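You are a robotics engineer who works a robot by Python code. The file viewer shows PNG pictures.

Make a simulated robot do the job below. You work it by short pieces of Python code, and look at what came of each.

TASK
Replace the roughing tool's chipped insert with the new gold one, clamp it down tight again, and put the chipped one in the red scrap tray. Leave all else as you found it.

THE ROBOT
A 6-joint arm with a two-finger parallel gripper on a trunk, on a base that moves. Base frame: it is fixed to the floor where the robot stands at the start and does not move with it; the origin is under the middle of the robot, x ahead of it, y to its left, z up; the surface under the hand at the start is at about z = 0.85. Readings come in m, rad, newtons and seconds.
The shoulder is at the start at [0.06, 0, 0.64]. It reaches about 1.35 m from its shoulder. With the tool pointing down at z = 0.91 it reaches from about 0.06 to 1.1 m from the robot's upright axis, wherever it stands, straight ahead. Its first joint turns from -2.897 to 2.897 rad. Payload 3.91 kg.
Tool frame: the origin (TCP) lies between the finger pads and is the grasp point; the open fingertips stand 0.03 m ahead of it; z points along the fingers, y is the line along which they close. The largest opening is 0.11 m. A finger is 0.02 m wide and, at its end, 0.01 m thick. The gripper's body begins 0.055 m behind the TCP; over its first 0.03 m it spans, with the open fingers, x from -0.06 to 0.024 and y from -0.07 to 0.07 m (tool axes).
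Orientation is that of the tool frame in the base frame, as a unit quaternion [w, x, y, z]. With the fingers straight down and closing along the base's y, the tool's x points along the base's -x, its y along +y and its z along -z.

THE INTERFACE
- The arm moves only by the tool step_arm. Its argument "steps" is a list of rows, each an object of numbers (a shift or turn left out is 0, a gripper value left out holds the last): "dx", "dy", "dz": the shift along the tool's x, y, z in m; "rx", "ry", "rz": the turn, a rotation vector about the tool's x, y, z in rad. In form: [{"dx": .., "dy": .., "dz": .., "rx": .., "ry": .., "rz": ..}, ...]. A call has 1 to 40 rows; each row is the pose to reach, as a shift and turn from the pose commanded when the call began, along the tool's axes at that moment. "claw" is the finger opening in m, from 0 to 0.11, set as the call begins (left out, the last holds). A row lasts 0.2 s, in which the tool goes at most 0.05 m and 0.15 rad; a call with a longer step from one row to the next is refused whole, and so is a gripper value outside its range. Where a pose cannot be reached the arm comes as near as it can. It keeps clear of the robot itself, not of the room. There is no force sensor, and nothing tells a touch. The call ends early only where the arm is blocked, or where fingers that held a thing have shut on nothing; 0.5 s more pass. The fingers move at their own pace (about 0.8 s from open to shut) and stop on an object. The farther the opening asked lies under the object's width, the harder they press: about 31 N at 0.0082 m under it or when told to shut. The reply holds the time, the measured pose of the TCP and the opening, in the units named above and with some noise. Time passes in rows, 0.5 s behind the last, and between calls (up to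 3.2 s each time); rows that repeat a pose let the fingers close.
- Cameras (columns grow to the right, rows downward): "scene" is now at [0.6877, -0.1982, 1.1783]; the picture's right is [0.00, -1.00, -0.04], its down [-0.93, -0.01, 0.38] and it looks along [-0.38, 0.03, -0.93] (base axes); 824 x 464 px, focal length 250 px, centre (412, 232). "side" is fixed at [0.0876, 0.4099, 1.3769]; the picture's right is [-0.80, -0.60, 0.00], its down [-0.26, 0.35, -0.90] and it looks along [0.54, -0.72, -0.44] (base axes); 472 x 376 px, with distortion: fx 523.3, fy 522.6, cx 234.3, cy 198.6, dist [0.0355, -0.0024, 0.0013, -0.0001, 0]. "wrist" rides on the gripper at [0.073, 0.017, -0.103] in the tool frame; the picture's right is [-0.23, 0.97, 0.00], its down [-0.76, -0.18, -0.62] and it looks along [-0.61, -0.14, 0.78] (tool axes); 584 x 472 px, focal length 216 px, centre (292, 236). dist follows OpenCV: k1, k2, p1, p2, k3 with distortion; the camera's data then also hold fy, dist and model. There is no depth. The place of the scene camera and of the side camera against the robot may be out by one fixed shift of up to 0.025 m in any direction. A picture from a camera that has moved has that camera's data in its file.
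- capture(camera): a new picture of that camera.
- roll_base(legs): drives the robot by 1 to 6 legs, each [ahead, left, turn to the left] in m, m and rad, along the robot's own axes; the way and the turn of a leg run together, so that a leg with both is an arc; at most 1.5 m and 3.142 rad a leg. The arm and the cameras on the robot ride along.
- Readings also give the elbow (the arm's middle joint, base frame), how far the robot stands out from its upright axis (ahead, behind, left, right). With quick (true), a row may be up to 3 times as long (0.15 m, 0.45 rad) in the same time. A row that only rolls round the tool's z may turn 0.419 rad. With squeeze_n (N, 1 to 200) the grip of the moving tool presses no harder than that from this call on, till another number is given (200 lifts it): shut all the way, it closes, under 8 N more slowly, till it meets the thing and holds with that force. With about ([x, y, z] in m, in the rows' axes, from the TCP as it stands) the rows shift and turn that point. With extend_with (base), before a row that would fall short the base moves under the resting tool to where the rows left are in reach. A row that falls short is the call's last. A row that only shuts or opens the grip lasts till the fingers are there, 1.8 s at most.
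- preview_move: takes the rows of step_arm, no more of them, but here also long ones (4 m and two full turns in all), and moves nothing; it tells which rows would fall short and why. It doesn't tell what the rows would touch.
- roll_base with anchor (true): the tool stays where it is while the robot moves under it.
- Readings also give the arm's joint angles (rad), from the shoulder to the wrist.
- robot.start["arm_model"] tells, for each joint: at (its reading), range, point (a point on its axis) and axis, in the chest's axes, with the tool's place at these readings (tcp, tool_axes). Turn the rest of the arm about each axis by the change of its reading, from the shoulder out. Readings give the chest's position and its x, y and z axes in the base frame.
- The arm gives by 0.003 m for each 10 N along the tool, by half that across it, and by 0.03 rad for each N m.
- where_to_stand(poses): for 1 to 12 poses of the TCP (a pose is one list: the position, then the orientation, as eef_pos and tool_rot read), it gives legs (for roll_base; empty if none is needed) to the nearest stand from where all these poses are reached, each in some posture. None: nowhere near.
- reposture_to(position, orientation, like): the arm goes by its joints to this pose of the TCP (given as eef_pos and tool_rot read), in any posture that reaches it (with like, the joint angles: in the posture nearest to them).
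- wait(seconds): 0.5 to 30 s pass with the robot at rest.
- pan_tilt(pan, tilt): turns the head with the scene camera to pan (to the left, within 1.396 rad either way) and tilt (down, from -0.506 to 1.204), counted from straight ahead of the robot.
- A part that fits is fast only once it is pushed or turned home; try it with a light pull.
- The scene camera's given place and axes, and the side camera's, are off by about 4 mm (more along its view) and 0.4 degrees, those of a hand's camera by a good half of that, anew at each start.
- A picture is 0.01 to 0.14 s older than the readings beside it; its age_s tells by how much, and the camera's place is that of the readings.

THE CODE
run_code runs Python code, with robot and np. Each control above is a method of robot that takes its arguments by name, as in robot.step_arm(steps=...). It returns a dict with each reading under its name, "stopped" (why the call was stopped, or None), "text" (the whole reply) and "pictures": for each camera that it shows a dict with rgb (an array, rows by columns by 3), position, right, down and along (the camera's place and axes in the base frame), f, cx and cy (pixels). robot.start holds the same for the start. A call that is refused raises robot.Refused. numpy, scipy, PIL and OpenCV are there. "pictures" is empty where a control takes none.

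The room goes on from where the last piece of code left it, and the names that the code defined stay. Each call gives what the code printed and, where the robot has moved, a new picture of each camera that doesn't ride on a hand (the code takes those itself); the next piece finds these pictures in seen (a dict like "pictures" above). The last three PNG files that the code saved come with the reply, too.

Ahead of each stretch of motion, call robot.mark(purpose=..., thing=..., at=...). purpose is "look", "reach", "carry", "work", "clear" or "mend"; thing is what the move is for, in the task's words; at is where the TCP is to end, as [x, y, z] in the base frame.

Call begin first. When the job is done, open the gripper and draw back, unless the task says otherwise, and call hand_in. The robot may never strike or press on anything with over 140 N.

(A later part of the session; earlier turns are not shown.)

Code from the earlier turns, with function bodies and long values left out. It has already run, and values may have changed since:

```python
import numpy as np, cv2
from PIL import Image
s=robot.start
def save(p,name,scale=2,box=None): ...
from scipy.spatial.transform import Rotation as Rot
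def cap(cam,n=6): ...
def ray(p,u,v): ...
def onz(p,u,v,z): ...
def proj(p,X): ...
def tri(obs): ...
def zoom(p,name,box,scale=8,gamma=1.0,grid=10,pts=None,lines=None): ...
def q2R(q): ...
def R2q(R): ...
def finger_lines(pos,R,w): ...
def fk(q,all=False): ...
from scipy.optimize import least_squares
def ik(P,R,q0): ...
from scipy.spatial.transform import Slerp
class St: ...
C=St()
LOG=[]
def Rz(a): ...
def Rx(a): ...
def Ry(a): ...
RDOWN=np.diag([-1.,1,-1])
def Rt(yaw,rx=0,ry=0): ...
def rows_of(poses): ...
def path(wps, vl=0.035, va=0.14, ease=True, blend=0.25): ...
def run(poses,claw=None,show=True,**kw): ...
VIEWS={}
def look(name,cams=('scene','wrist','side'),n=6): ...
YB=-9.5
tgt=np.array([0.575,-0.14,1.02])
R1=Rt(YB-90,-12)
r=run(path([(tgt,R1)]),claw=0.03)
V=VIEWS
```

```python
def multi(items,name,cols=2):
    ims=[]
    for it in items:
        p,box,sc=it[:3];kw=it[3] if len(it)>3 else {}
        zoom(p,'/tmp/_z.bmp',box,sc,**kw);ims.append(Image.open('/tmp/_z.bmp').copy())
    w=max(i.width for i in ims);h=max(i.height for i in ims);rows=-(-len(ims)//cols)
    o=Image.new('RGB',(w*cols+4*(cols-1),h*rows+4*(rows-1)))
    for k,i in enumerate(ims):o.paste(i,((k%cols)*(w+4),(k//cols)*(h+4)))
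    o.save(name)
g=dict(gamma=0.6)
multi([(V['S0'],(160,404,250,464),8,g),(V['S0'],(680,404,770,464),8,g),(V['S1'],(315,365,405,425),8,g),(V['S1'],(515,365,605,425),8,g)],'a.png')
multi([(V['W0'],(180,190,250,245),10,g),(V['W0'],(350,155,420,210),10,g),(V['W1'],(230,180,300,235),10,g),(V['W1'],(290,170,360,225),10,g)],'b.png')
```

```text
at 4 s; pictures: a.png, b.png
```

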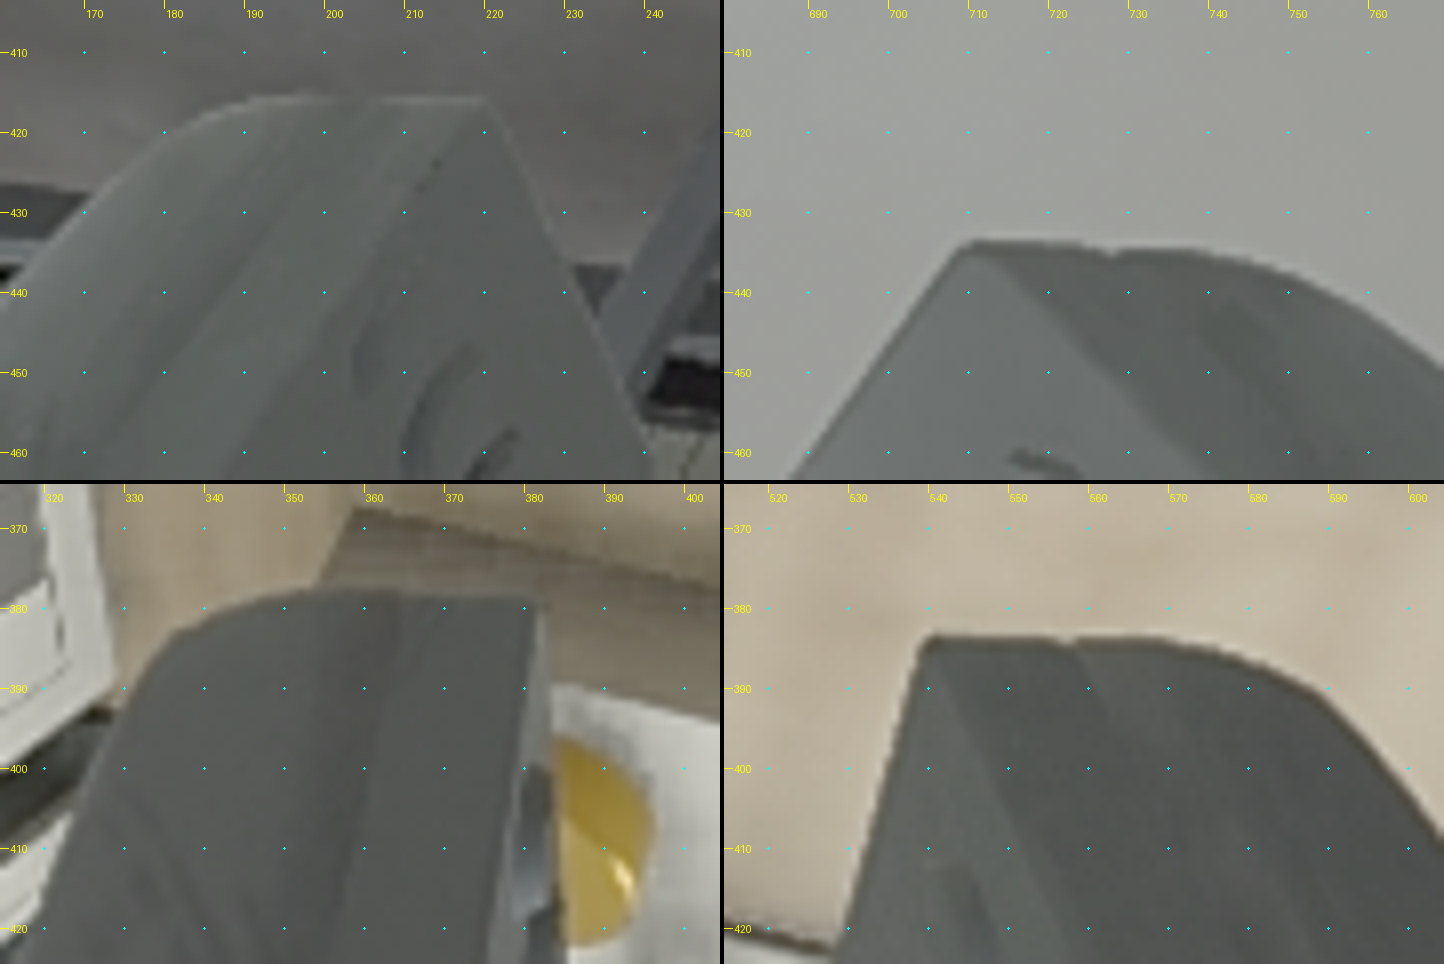

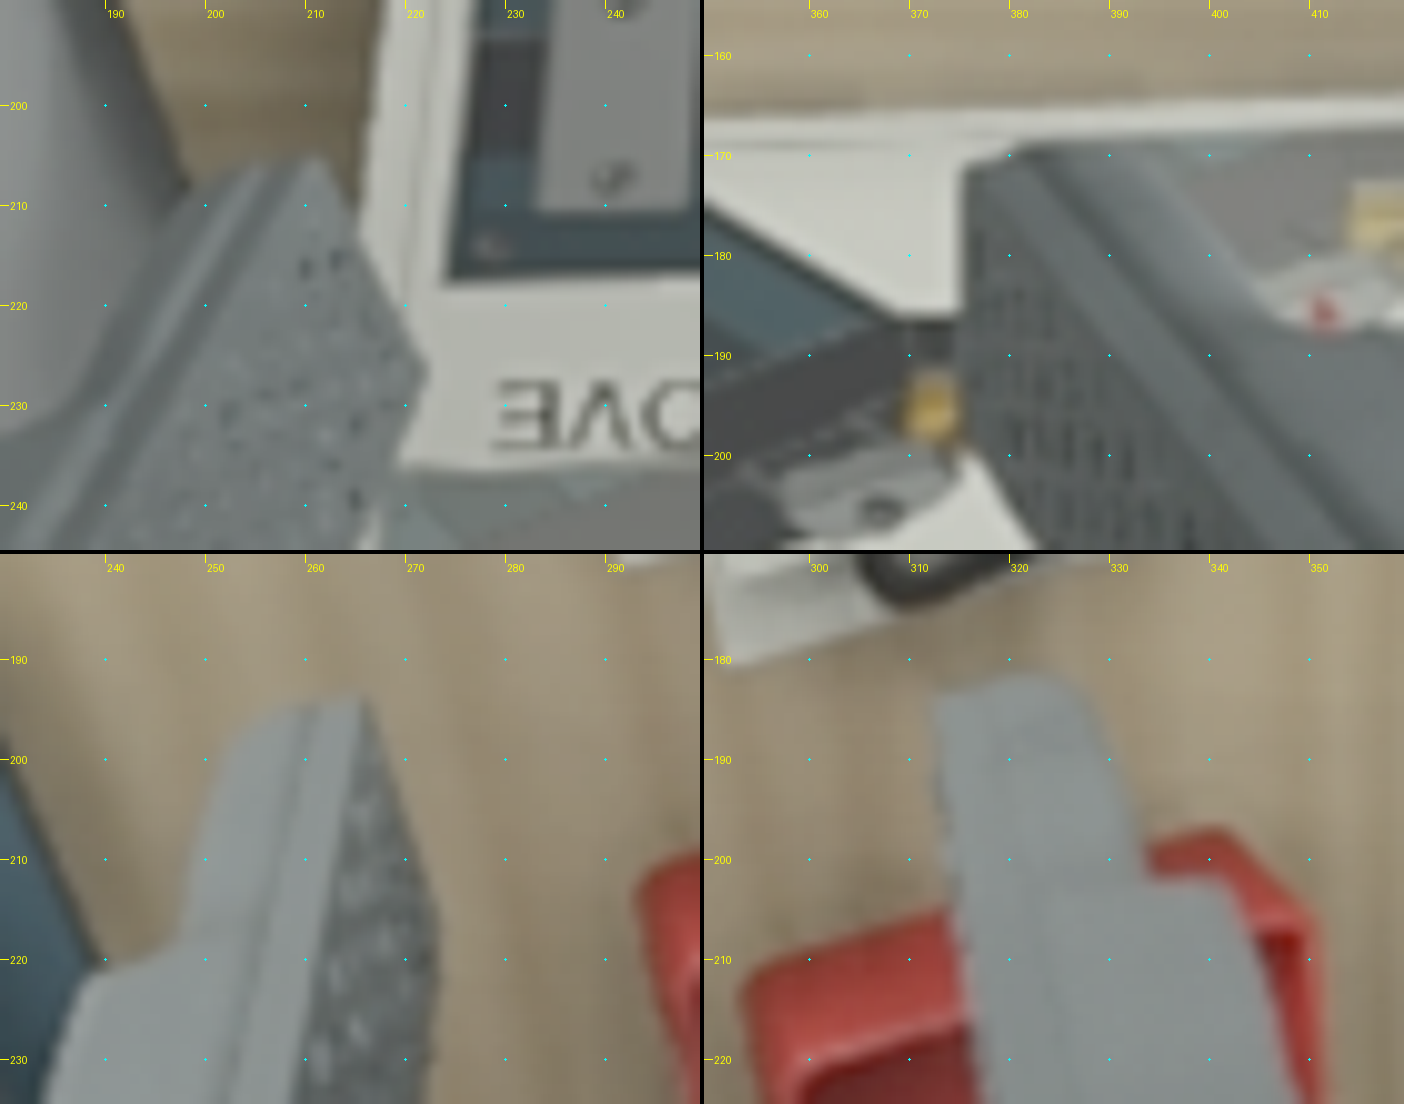

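```python
OBS={}
def add(view,sig=0.5,**pts):
    for k,uv in pts.items(): OBS[(view,k)]=(uv[0],uv[1],uv[2] if len(uv)>2 else sig)
add('S0',A=(294.0,145.7),B=(294.4,192),C=(420.7,213.5),D=(428.7,169),gold=(311.4,175.4),klong=(345.7,190.5),kshort=(421.8,174.6),b1=(399.4,275.4),b2=(466,286.5),t1=(450.3,326.6),t2=(441.8,354.9),screw=(375.3,333.8),pin=(355.8,320.5),
 bf=(356.6,315.7),bt=(348.4,320.1),bn=(355.2,327),cnf=(360,325.5,1),csf=(371,324,1.5),crf=(393,327.3,1),crn=(391,338.3,1),g1=(300.2,163.6),g2=(322,165.7),g3=(321.8,186.8),g4=(301.3,184.4),lab=(383.2,195.7))
add('D0',A=(114,291.5),B=(134.5,307.8),C=(214.8,266),gold=(138,283.3),klong=(163.8,278.3),kshort=(193.3,254,1),t1=(285.6,238.9),t2=(308.7,250),screw=(258.4,262.3),pin=(244.8,279.3),bf=(240.5,275.9),bt=(240.3,281.2),bn=(249.7,281.2),crn=(271.5,263,1),crf=(263.5,258.7,1))
add('W0',A=(389.5,129.3),B=(397.6,89.2),C=(291.7,95.5),D=(293.5,135),gold=(378.8,113),klong=(353.2,105.5),kshort=(297.8,131),b1=(299.3,10.3),b2=(224.7,16.3))
add('S1',D=(365.5,141.5),C=(449.4,143.3),A=(377.4,327.5),B=(438.5,338.8),gold=(402,320.9),klong=(417.9,278.0),kshort=(374,153.7),b1=(615.3,172),bf=(746,317.2),bt=(764.5,340.5),pin=(775.3,319.7),cnf=(805.3,322.5,1),csf=(808.3,289,1),
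 r1a=(364.7,165.3),r1b=(365.5,176.2),r1c=(443.5,167.5),r1d=(443,179.5),r2a=(370.5,249.5),r2b=(371,258.2),r2c=(439.3,257.3),r2d=(438.6,266),g1=(388.7,330.8),g2=(386.8,307),g3=(416.5,311),g4=(416.5,335.3),lab=(415,221.3))
add('W1',B=(249.3,1.5),C=(291.7,181),D=(334,168.5),gold=(293.2,33.3),klong=(289.6,92.7),kshort=(328,165),b1=(219.2,196.0),bf=(160.5,190),bt=(143.3,183.5),bn=(139.7,196.1),pin=(149.9,192.3),cnf=(156,203.5,1),csf=(170,213.5,1),crf=(186,236.3,1),crn=(167.7,242.3,1),screw=(163.2,226.5),
 r1a=(333.8,159.5),r1b=(333.2,154),r1c=(291.7,172),r1d=(290.7,166.7),r2a=(327.8,100.8),r2b=(327.2,92.7),r2c=(278.6,115),r2d=(277,107),g1=(303.6,9),g2=(309.4,46.6),g3=(283.2,56),g4=(275.2,18.8),lab=(300.7,140))
FOBS=[('S0',-1,1,220.3,415.5),('S0',-1,-1,709,433.3),('S1',-1,1,382,378.5),('S1',-1,-1,539,383.3),('W0',1,-1,211.3,204.8),('W0',-1,-1,222.3,226.5),('W0',1,1,375.2,170.8),('W1',1,-1,266.3,193.4),('W1',1,1,312,183.5)]
p=V['W0'];W_R0=np.array([p['right'],p['down'],p['along']]).T;W_R0=Rot.from_matrix(p['R'].T@W_R0).as_matrix();W_t0=np.array([0.073,0.017,-0.1027])
p=V['S1'];S_R0=Rot.from_matrix(p['R'].T@np.array([p['right'],p['down'],p['along']]).T).as_matrix();S_t0=np.array([-0.0643,0.0037,-0.0126])
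p=V['D0'];D_R0=Rot.from_matrix(np.array([p['right'],p['down'],p['along']]).T).as_matrix();D_t0=p['position'].copy()
rv=lambda v:Rot.from_rotvec(v).as_matrix()
lg=lambda R:Rot.from_matrix(R).as_rotvec()
camR=lambda p:Rot.from_matrix(np.array([p['right'],p['down'],p['along']]).T).as_matrix()
LEVEL=[['A','B','C','D'],['r1a','r1b','r1c','r1d','r2a','r2b','r2c','r2d'],['b1','b2'],['t1','t2'],['bf','bt','bn'],['cnf','csf','crf','crn'],['g1','g2','g3','g4','gold']]
B=St();B.X={};B.m=np.zeros(18);B.pose={}
def mounts(m):
    return {'scene':(S_t0+m[0:3],S_R0@rv(m[3:6])),'wrist':(W_t0+m[6:9],W_R0@rv(m[9:12])),'side':(D_t0+m[12:15],D_R0@rv(m[15:18]))}
def campose(p,M,pose):
    t,R=M[p['cam']]
    if p['cam']=='side':return t,R
    return pose[0]+pose[1]@t,pose[1]@R
def mk(p,t,R):
    q=dict(p);q['position']=t;q['right'],q['down'],q['along']=R.T;q['cx']=p['cx']-0.5;q['cy']=p['cy']-0.5;return q
def cv(name,tool=False):
    p=V[name];pose=B.pose.get(p['stop'],(p['tcp'],p['R']))
    t,R=campose(p,mounts(B.m),pose)
    if tool:t,R=pose[1].T@(t-pose[0]),pose[1].T@R
    return mk(p,t,R)
def BA(verbose=True):
    from collections import Counter
    cnt=Counter(k for v,k in OBS);names=[k for k in cnt if cnt[k]>=2];ni={k:i for i,k in enumerate(names)}
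    stops=sorted({V[v]['stop'] for v,k in OBS});si={k:i for i,k in enumerate(stops)}
    for k in names:
        if k not in B.X:B.X[k]=tri([(cv(v),*OBS[(v,kk)][:2]) for v,kk in OBS if kk==k])[0]
    byv={}
    for (v,k),o in OBS.items():
        if k in ni: byv.setdefault(v,[]).append((ni[k],*o))
    byv={v:np.array(a) for v,a in byv.items()}
    ns=len(stops)
    def unpack(x):
        ps={k:(V['W'+k]['tcp']+x[18+6*i:21+6*i],rv(x[21+6*i:24+6*i])@V['W'+k]['R']) for k,i in si.items()}
        return x[:18],ps,x[18+6*ns:].reshape(-1,3)
    def f(x,rep=False):
        m,ps,X=unpack(x);M=mounts(m);r=[m/np.repeat([.015,.009,.0025,.005,.015,.009],3),x[18:18+6*ns]/np.tile(np.repeat([.0006,.0018],3),ns)]
        for v,a in byv.items():
            p=V[v];e=proj(mk(p,*campose(p,M,ps[p['stop']])),X[a[:,0].astype(int)])-a[:,1:3];r.append((e/a[:,3:4]).ravel())
            if rep:print(v,'rms',np.round(np.sqrt((e**2).mean()),2),[(names[int(i)],np.round(ee,1)) for i,ee in zip(a[:,0],e) if abs(ee).max()>1.0])
        for v,sx,sy,u,w_ in FOBS:
            p=V[v];e=proj(mk(p,*M[p['cam']]),np.array([sx*.01,sy*p['w']/2,.03]))[0]-[u,w_];r.append(e/(1.5 if p['cam']=='scene' else .7))
            if rep and verbose:print('finger',v,np.round(e,1))
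        for L in LEVEL:
            z=X[[ni[k] for k in L if k in ni],2]
            if len(z)>1:r.append((z-z.mean())/.0002)
        return np.concatenate(r)
    x0=np.r_[B.m,np.concatenate([np.r_[B.pose[k][0]-V['W'+k]['tcp'],lg(B.pose[k][1]@V['W'+k]['R'].T)] if k in B.pose else np.zeros(6) for k in stops]),np.concatenate([B.X[k] for k in names])]
    o=least_squares(f,x0,loss='soft_l1',f_scale=2.0,x_scale=1e-3,max_nfev=30)
    B.m,ps,X=unpack(o.x);B.pose.update(ps);B.X.update(dict(zip(names,X)));f(o.x,True)
    print('mounts',B.m.reshape(3,6))
    for k,i in si.items():print('stop',k,o.x[18+6*i:24+6*i])
    if verbose:
        for k in names:print(k,B.X[k])
BA()
```

```text
S0 rms 1.06 [('A', array([ 0.7, -1.8])), ('B', array([-0.1, -1.2])), ('C', array([ 0.1, -1.7])), ('D', array([ 0.6, -3. ])), ('gold', array([-0.1, -2. ])), ('klong', array([-0.1, -1.6])), ('kshort', array([ 0.3, -3.6])), ('b1', array([0.4, 1.3])), ('pin', array([-0. ,  1.2])), ('g1', array([-0.1, -2. ])), ('g2', array([-0.7, -1.3])), ('g3', array([-0.2, -1.2])), ('g4', array([-0.1, -1.5])), ('lab', array([-0.4, -1.6]))]
D0 rms 0.59 [('B', array([-0.7,  1.1])), ('C', array([1.4, 0.3])), ('t2', array([-1.1,  0.7])), ('crf', array([-1. , -1.2]))]
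W0 rms 1.27 [('A', array([-0.4, -1. ])), ('B', array([ 0.2, -2.1])), ('C', array([-0.9, -1.8])), ('gold', array([ 0.4, -1.8])), ('klong', array([ 0.1, -2.1])), ('kshort', array([-1. , -1.2])), ('b1', array([-1.8, -2. ]))]
S1 rms 0.63 [('D', array([0.4, 1.9])), ('C', array([-0.7,  1. ])), ('B', array([0.3, 1.3])), ('kshort', array([0.6, 1.4])), ('b1', array([-1.9,  0.8])), ('g4', array([1.4, 0.4]))]
W1 rms 0.75 [('B', array([1.2, 1.3])), ('C', array([-0.4,  1.6])), ('D', array([0.3, 1.8])), ('kshort', array([1.1, 1.6])), ('b1', array([-0.2,  2.7])), ('csf', array([-1.4,  0.6])), ('r1a', array([0.5, 1.2])), ('r1c', array([-0.2,  1. ])), ('lab', array([-0.,  1.]))]
finger S0 [-35.  -38.8]
finger S0 [ 40.7 -44.5]
finger S1 [-0.6  2.4]
finger S1 [-5.5  0.8]
finger W0 [-0.3 -1.4]
finger W0 [0.5 0.2]
finger W0 [-0.6 -1.8]
finger W1 [ 0.5 -1.7]
finger W1 [-1.2 -1.1]
mounts [[ 0.0092  0.0035  0.0068  0.0274 -0.003   0.011 ]
 [-0.0053 -0.001   0.0003  0.0281  0.0002 -0.0071]
 [ 0.0051  0.0073  0.0198 -0.0377 -0.001  -0.017 ]]
stop 0 [ 0.0046 -0.001   0.0026 -0.0025 -0.0003 -0.0042]
stop 1 [-0.0052  0.001  -0.003   0.0008 -0.0019  0.0031]
A [ 0.6774 -0.0332  0.8378]
B [ 0.6166 -0.0216  0.8378]
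C [ 0.5856 -0.1957  0.8378]
D [ 0.6476 -0.207   0.8378]
gold [ 0.642  -0.0565  0.8549]
klong [ 0.6213 -0.0975  0.8522]
kshort [ 0.6416 -0.1975  0.8402]
b1 [ 0.4933 -0.1649  0.8575]
b2 [ 0.4781 -0.2622  0.8575]
t1 [ 0.4651 -0.2314  0.9269]
t2 [ 0.4183 -0.2231  0.9269]
screw [ 0.4577 -0.1395  0.9327]
pin [ 0.4615 -0.1115  0.916 ]
bf [ 0.4711 -0.1133  0.917 ]
bt [ 0.4635 -0.1023  0.917 ]
bn [ 0.4526 -0.1103  0.917 ]
cnf [ 0.465  -0.1197  0.9277]
csf [ 0.4673 -0.1328  0.9277]
crf [ 0.4639 -0.1607  0.9276]
crn [ 0.4459 -0.1576  0.9277]
g1 [ 0.6567 -0.0446  0.8549]
g2 [ 0.653  -0.0709  0.8549]
g3 [ 0.6264 -0.0675  0.855 ]
g4 [ 0.6302 -0.0413  0.8549]
lab [ 0.6146 -0.1464  0.8547]
r1a [ 0.6493 -0.1911  0.8447]
r1b [ 0.6506 -0.1832  0.8447]
r1c [ 0.5905 -0.1808  0.8447]
r1d [ 0.592  -0.1727  0.8447]
r2a [ 0.661  -0.1223  0.8447]
r2b [ 0.6624 -0.1144  0.8447]
r2c [ 0.6027 -0.1121  0.8448]
r2d [ 0.6043 -0.1043  0.8448]
at 4 s; pictures: none, as the robot has not moved
```

```python
NM=21
def mounts(m):
    return {'scene':(S_t0+m[0:3],S_R0@rv(m[3:6])),'wrist':(W_t0+m[6:9],W_R0@rv(m[9:12])),'side':(D_t0+m[12:15]+m[18:21],D_R0@rv(m[15:18])),'shift':m[18:21]}
def campose(p,M,pose):
    t,R=M[p['cam']]
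    if p['cam']=='side':return t,R
    return pose[0]+pose[1]@t+(M['shift'] if p['cam']=='scene' else 0),pose[1]@R
def BA(verbose=True,only=None):
    from collections import Counter
    cnt=Counter(k for v,k in OBS);names=[k for k in cnt if cnt[k]>=2];ni={k:i for i,k in enumerate(names)}
    stops=sorted({V[v]['stop'] for v,k in OBS});si={k:i for i,k in enumerate(stops)}
    for k in names:
        if k not in B.X:B.X[k]=tri([(cv(v),*OBS[(v,kk)][:2]) for v,kk in OBS if kk==k])[0]
    byv={}
    for (v,k),o in OBS.items():
        if k in ni: byv.setdefault(v,[]).append((ni[k],*o))
    byv={v:np.array(a) for v,a in byv.items()}
    ns=len(stops)
    def unpack(x):
        ps={k:(V['W'+k]['tcp']+x[NM+6*i:NM+3+6*i],rv(x[NM+3+6*i:NM+6+6*i])@V['W'+k]['R']) for k,i in si.items()}
        return x[:NM],ps,x[NM+6*ns:].reshape(-1,3)
    def f(x,rep=False):
        m,ps,X=unpack(x);M=mounts(m);r=[m/np.repeat([.005,.009,.0025,.005,.006,.009,.015],3),x[NM:NM+6*ns]/np.tile(np.repeat([.0006,.0018],3),ns)]
        for v,a in byv.items():
            p=V[v];e=proj(mk(p,*campose(p,M,ps[p['stop']])),X[a[:,0].astype(int)])-a[:,1:3];r.append((e/a[:,3:4]).ravel())
            if rep:print(v,'rms',np.round(np.sqrt((e**2).mean()),2),[(names[int(i)],np.round(ee,1).tolist()) for i,ee in zip(a[:,0],e) if abs(ee).max()>1.0])
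        fe=[]
        for v,sx,sy,u,w_ in FOBS:
            p=V[v];ps_=ps[p['stop']];e=proj(mk(p,*campose(p,M,ps_)),ps_[0]+ps_[1]@np.array([sx*.01,sy*p['w']/2,.03]))[0]-[u,w_];r.append(e/(1.5 if p['cam']=='scene' else .7));fe.append((v,np.round(e,1).tolist()))
        if rep:print('finger',fe)
        for L in LEVEL:
            z=X[[ni[k] for k in L if k in ni],2]
            if len(z)>1:r.append((z-z.mean())/.0002)
        return np.concatenate(r)
    x0=np.r_[B.m,np.concatenate([np.r_[B.pose[k][0]-V['W'+k]['tcp'],lg(B.pose[k][1]@V['W'+k]['R'].T)] if k in B.pose else np.zeros(6) for k in stops]),np.concatenate([B.X[k] for k in names])]
    o=least_squares(f,x0,x_scale=1e-3,max_nfev=6)
    o=least_squares(f,o.x,loss='soft_l1',f_scale=2.0,x_scale=1e-3,max_nfev=10)
    B.m,ps,X=unpack(o.x);B.pose.update(ps);B.X.update(dict(zip(names,X)));f(o.x,True)
    print('mounts',B.m[:18].reshape(3,6),B.m[18:])
    for k,i in si.items():print('stop',k,o.x[NM+6*i:NM+6+6*i],'vs cmd',ps[k][0]-V['W'+k]['cP'],lg(ps[k][1]@V['W'+k]['cR'].T))
    for k in names:
        if (verbose and only is None) or (only and k in only):print(k,B.X[k])
B=St();B.X={};B.m=np.zeros(NM);B.pose={}
BA()
```

```text
S0 rms 0.21 []
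D0 rms 0.24 []
W0 rms 0.23 []
S1 rms 0.14 []
W1 rms 0.2 []
finger [('S0', [-1.4, 1.6]), ('S0', [0.6, -0.3]), ('S1', [2.9, -0.0]), ('S1', [-2.3, -0.7]), ('W0', [0.1, -0.4]), ('W0', [1.0, 0.6]), ('W0', [-0.6, -0.2]), ('W1', [0.7, -0.5]), ('W1', [-1.1, 0.3])]
mounts [[ 0.001  -0.0008 -0.0014 -0.0017  0.0016  0.0029]
 [-0.0005 -0.0007  0.0022 -0.0011  0.0044 -0.0052]
 [ 0.0029 -0.0056 -0.0026 -0.0036 -0.0011  0.0017]] [ 0.0084  0.0062 -0.0081]
stop 0 [ 0.     -0.0002 -0.0001 -0.0008 -0.      0.0001] vs cmd [ 0.     -0.0002 -0.0001] [-0.0008 -0.      0.0001]
stop 1 [-0.      0.0002  0.0002  0.0001  0.0001 -0.0001] vs cmd [-0.001  -0.0021  0.0017] [-0.0036  0.0008 -0.0013]
A [ 0.6765 -0.0376  0.8533]
B [ 0.6186 -0.0277  0.8533]
C [ 0.5901 -0.1935  0.8533]
D [ 0.6485 -0.2037  0.8533]
gold [ 0.6429 -0.0608  0.8698]
klong [ 0.6236 -0.1     0.8664]
kshort [ 0.6424 -0.1947  0.8568]
b1 [ 0.4999 -0.1642  0.864 ]
b2 [ 0.4835 -0.2605  0.864 ]
t1 [ 0.4716 -0.2314  0.9322]
t2 [ 0.4245 -0.2232  0.9322]
screw [ 0.4631 -0.1398  0.938 ]
pin [ 0.4676 -0.1123  0.9213]
bf [ 0.4773 -0.1142  0.9225]
bt [ 0.4695 -0.1032  0.9225]
bn [ 0.4584 -0.111   0.9225]
cnf [ 0.4707 -0.1203  0.9323]
csf [ 0.4735 -0.1336  0.9323]
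crf [ 0.4689 -0.1613  0.9323]
crn [ 0.4509 -0.1581  0.9323]
g1 [ 0.657  -0.0498  0.8698]
g2 [ 0.6538 -0.0746  0.8697]
g3 [ 0.6286 -0.0714  0.8698]
g4 [ 0.6321 -0.0467  0.8698]
lab [ 0.6178 -0.1465  0.8681]
r1a [ 0.6492 -0.1883  0.8617]
r1b [ 0.6504 -0.181   0.8617]
r1c [ 0.5946 -0.1792  0.8617]
r1d [ 0.5959 -0.1718  0.8617]
r2a [ 0.6601 -0.1239  0.8617]
r2b [ 0.6615 -0.1163  0.8617]
r2c [ 0.6056 -0.1145  0.8617]
r2d [ 0.6071 -0.1071  0.8617]
at 4 s; pictures: none, as the robot has not moved
```

```python
def sync(stop=None):
    if stop is None: C.P=np.array(C.last['eef_pos']);C.R=q2R(C.last['tool_rot'])
    else: C.P,C.R=B.pose[stop][0].copy(),B.pose[stop][1].copy()
sync('1')
kyaw=-7.5
kl=Rz(kyaw)[:,1]
kb=B.X['klong']+kl*((B.X['kshort']-B.X['klong'])@kl);print('bend',kb,np.linalg.norm(B.X['kshort']-kb))
G=kb+kl*0.054
R2=Rt(kyaw-90,-14)
tgt=G-R2[:,2]*(0.03+0.022)
robot.mark(purpose='reach',thing='hex key',at=tgt.tolist())
r=run(path([(tgt,R2)],vl=0.03),claw=0.02)
look('2')
save(V['S2'],'a.png',2);save(V['W2'],'b.png',2)
```

```text
bend [ 0.6117 -0.1907  0.8664] 0.032417575380943156
t 5.5 pos [ 0.608  -0.1335  0.9174] err mm [1.76 2.   0.58] rot err deg [ 0.26 -0.03  0.01] w 0.0196 q [ 0.253 -0.119  0.     1.986  0.04   1.03   1.433]
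at 6 s; pictures: scene, side, a.png, b.png
```

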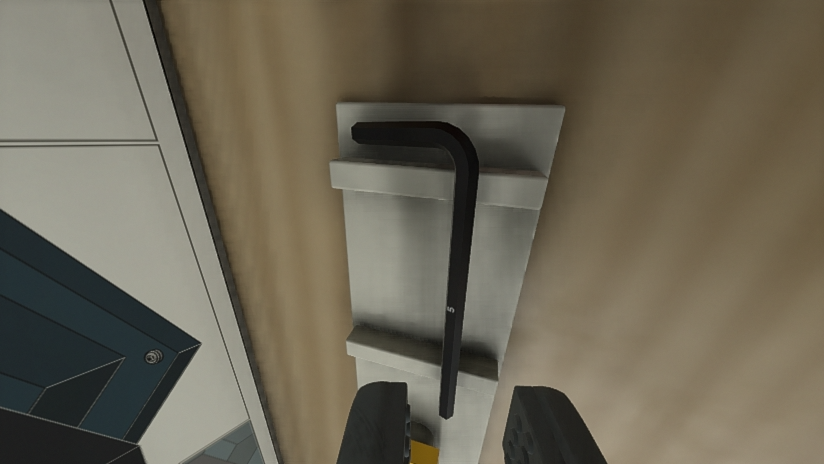

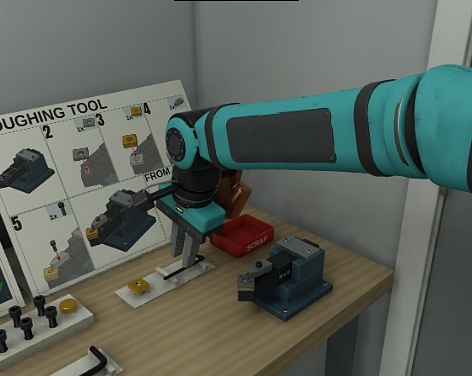

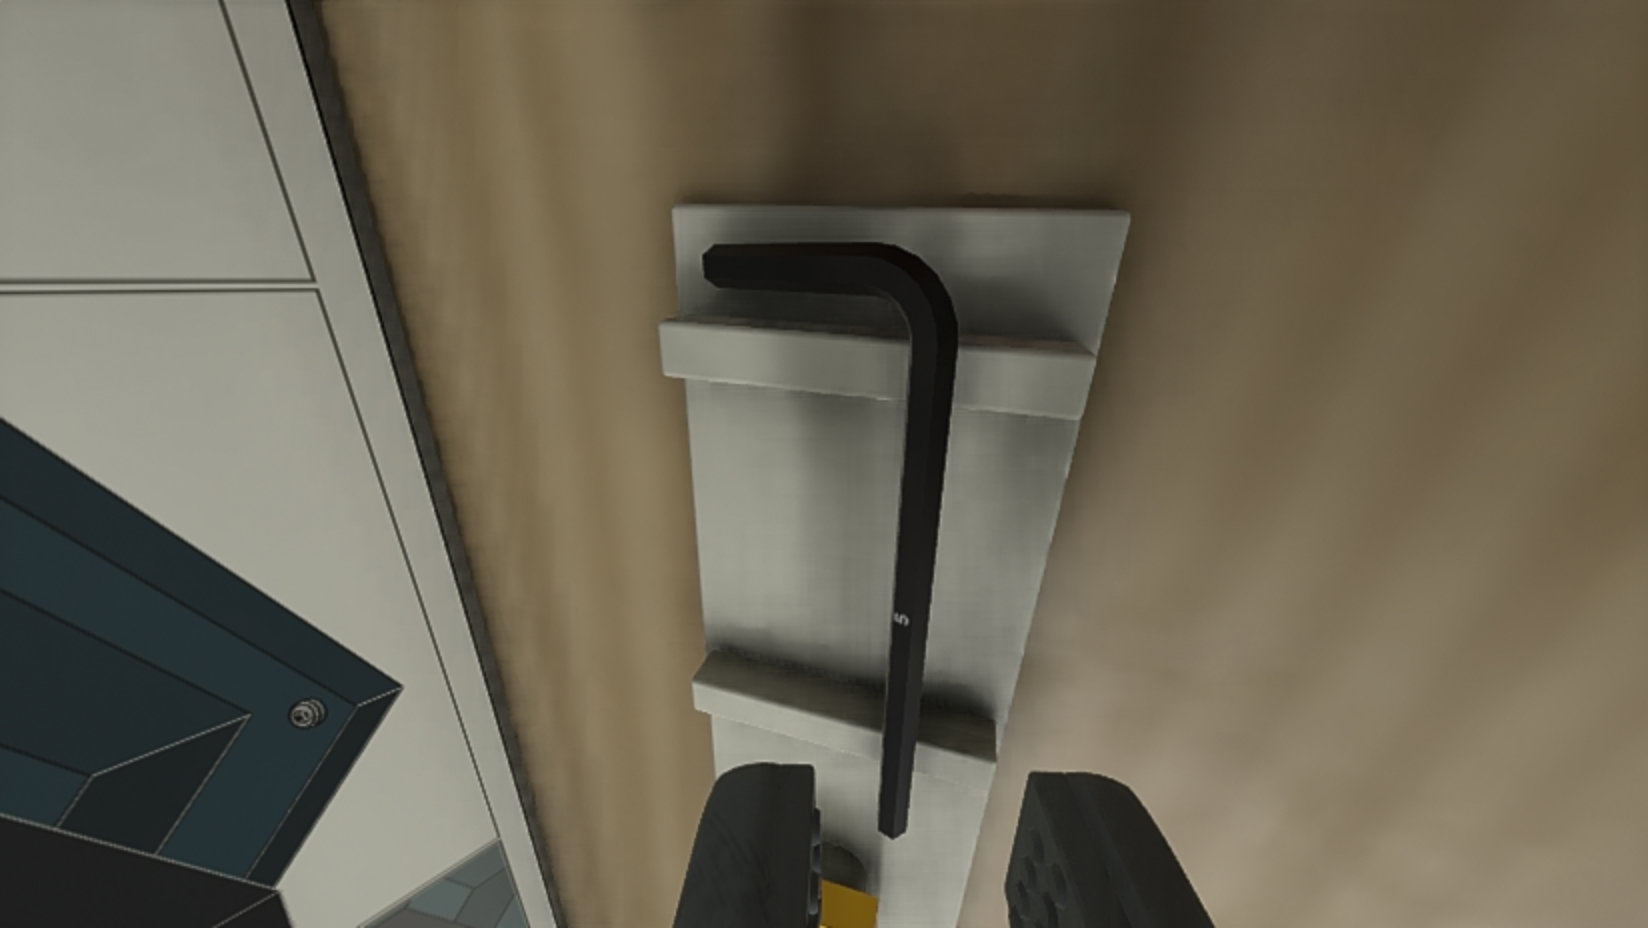

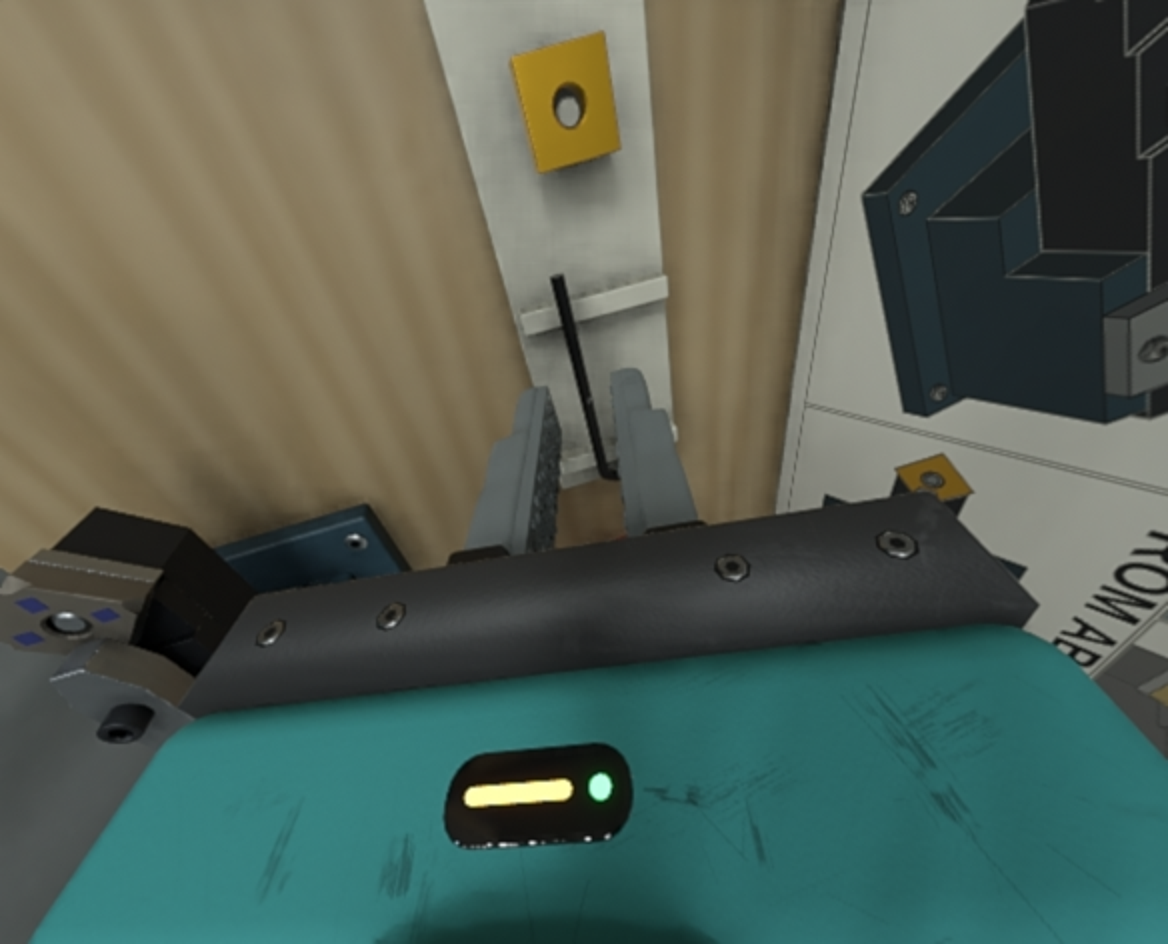

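```python
print(r['text'])
for k in ['S0','S1','S2','W0','W1','W2']:
    p=VIEWS[k];print(k,p['position'],p['R'].T@(p['position']-p['tcp']),p['R'].T@p['along'],p['R'].T@p['right'])
for c in ['scene','wrist']:
    p=robot.capture(camera=c)['pictures'][c];print(c,p['position'],p['along'])
print({c:p['position'] for c,p in r['pictures'].items()})
def bright(p,gain):
    q=dict(p);q['rgb']=np.clip(p['rgb'].astype(float)*gain,0,255).astype(np.uint8);return q
zoom(bright(V['S2'],2),'a.png',(325,90,575,225),6,0.6)
zoom(bright(V['S2'],2),'b.png',(335,290,535,440),7,0.6)
multi([(V['W2'],(240,5,350,255),5,dict(gamma=.7)),(V['W2'],(0,245,200,385),5,dict(gamma=.6))],'c.png')
```

```text
time_s: 5.5
eef_pos: [0.608, -0.1335, 0.9174]
tool_rot: [0.09, 0.746, 0.654, 0.082]
width: 0.0196
joint angles: [0.253, -0.119, 0.0, 1.986, 0.04, 1.03, 1.433]
elbow: [0.0385, 0.006, 1.2335]
joints allow a turn about the tool's z of: [1.571, -4.363]
robot x, y, heading: [-0.0018, 0.0008, 0.0]
stands out: [0.652, 0.305, 0.305, 0.305]
chest position: [0.0631, 0.0002, 0.6389]
chest axes: [[1.0, 0.0, -0.0023], [0.0, 1.0, 0.0004], [0.0023, -0.0004, 1.0]]
head pan, tilt: [0.035, 0.387]
S0 [ 0.6877 -0.1982  1.1783] [-0.0651  0.0034 -0.0126] [0.3777 0.0287 0.9255] [-0.0002 -0.9995  0.031 ]
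S1 [ 0.5647 -0.2051  1.0349] [-0.0635  0.004  -0.0126] [0.377  0.031  0.9257] [-0.0001 -0.9995  0.0336]
S2 [ 0.6007 -0.1983  0.9301] [-0.0651  0.0043 -0.0123] [0.3773 0.0311 0.9255] [-0.0003 -0.9994  0.0338]
W0 [ 0.5499 -0.1855  1.2679] [ 0.0727  0.0164 -0.1021] [-0.6064 -0.1433  0.7821] [-0.2273  0.9738  0.0021]
W1 [ 0.5816 -0.0686  1.1247] [ 0.0735  0.0169 -0.1022] [-0.6073 -0.1434  0.7815] [-0.2283  0.9736  0.0013]
W2 [ 0.6081 -0.0623  1.0208] [ 0.0711  0.016  -0.1022] [-0.6061 -0.1421  0.7826] [-0.2287  0.9735 -0.0004]
scene [ 0.6007 -0.1983  0.9301] [ 0.3015  0.3451 -0.8888]
wrist [ 0.6081 -0.0623  1.0208] [-0.0276 -0.604  -0.7965]
{}
at 6 s; pictures: a.png, b.png
```

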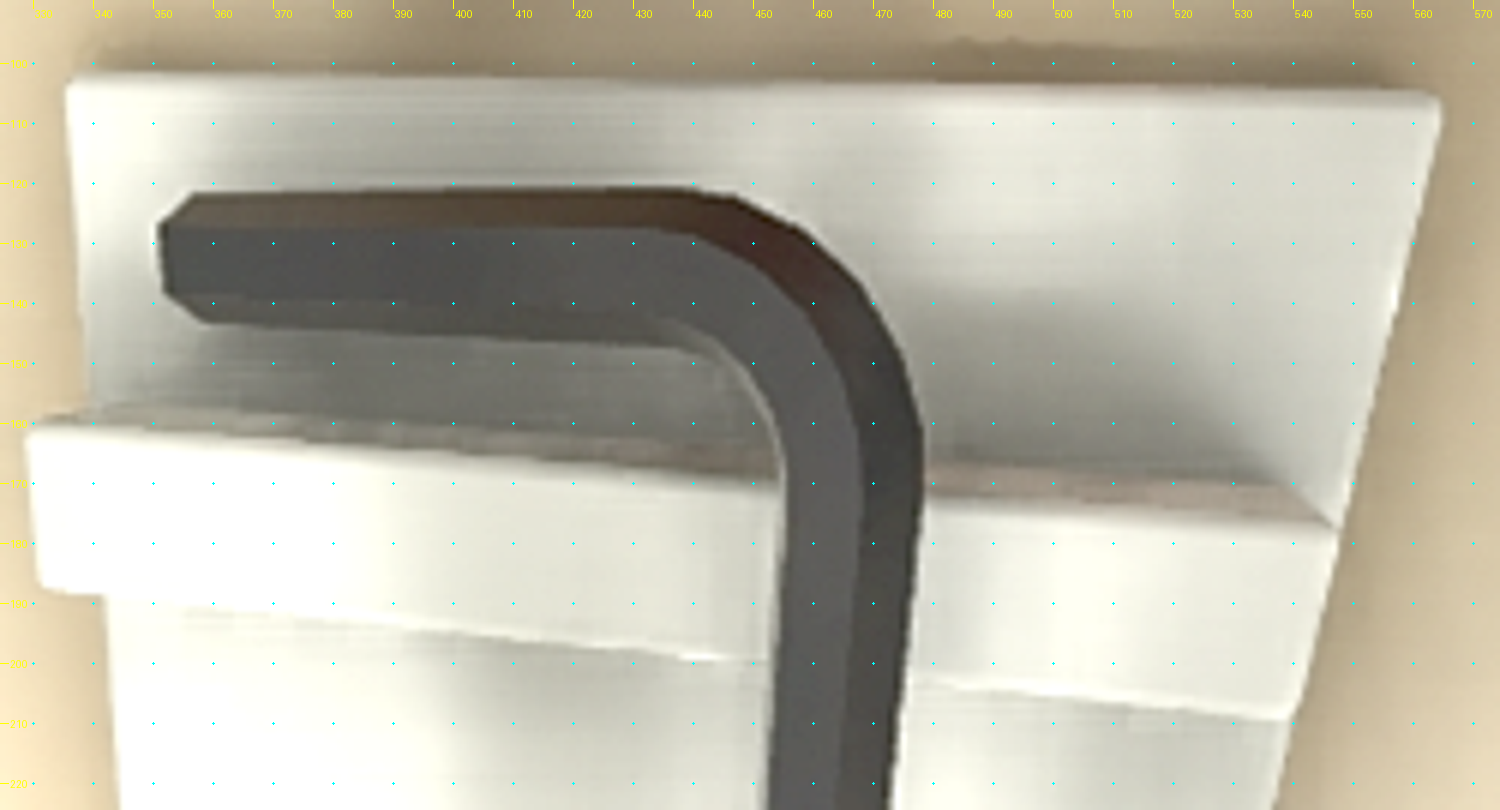

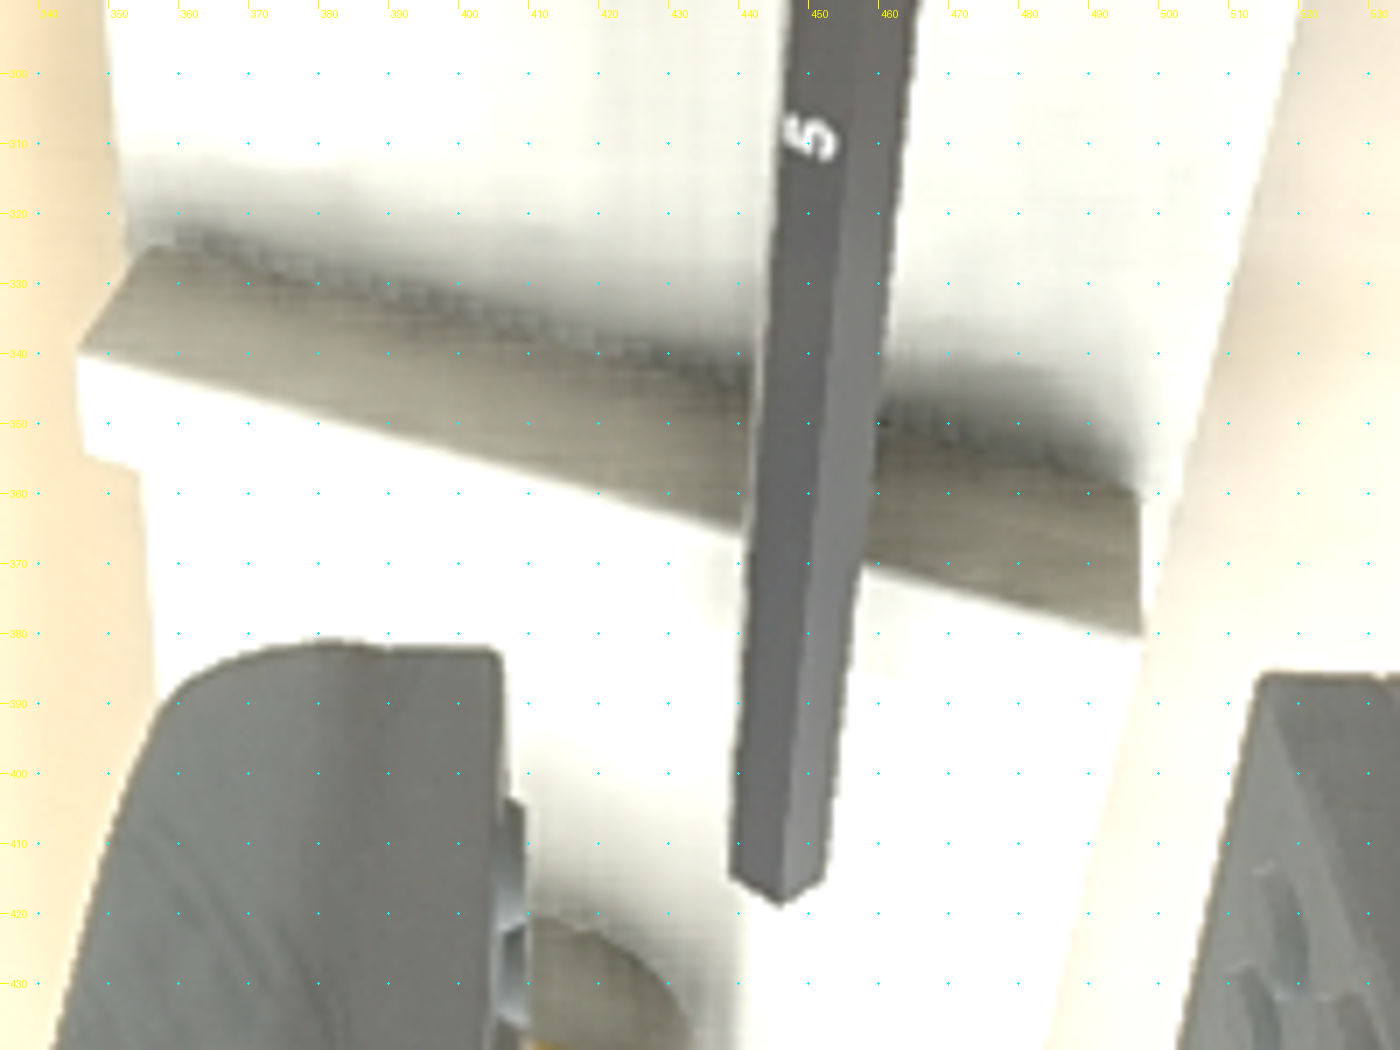

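```python
zoom(V['W2'],'a.png',(240,5,350,255),5,0.7)
zoom(V['W2'],'b.png',(0,245,200,385),7,0.6)
zoom(V['D2'],'c.png',(130,130,290,290),7,0.6)
```

```text
at 6 s; pictures: a.png, b.png, c.png
```

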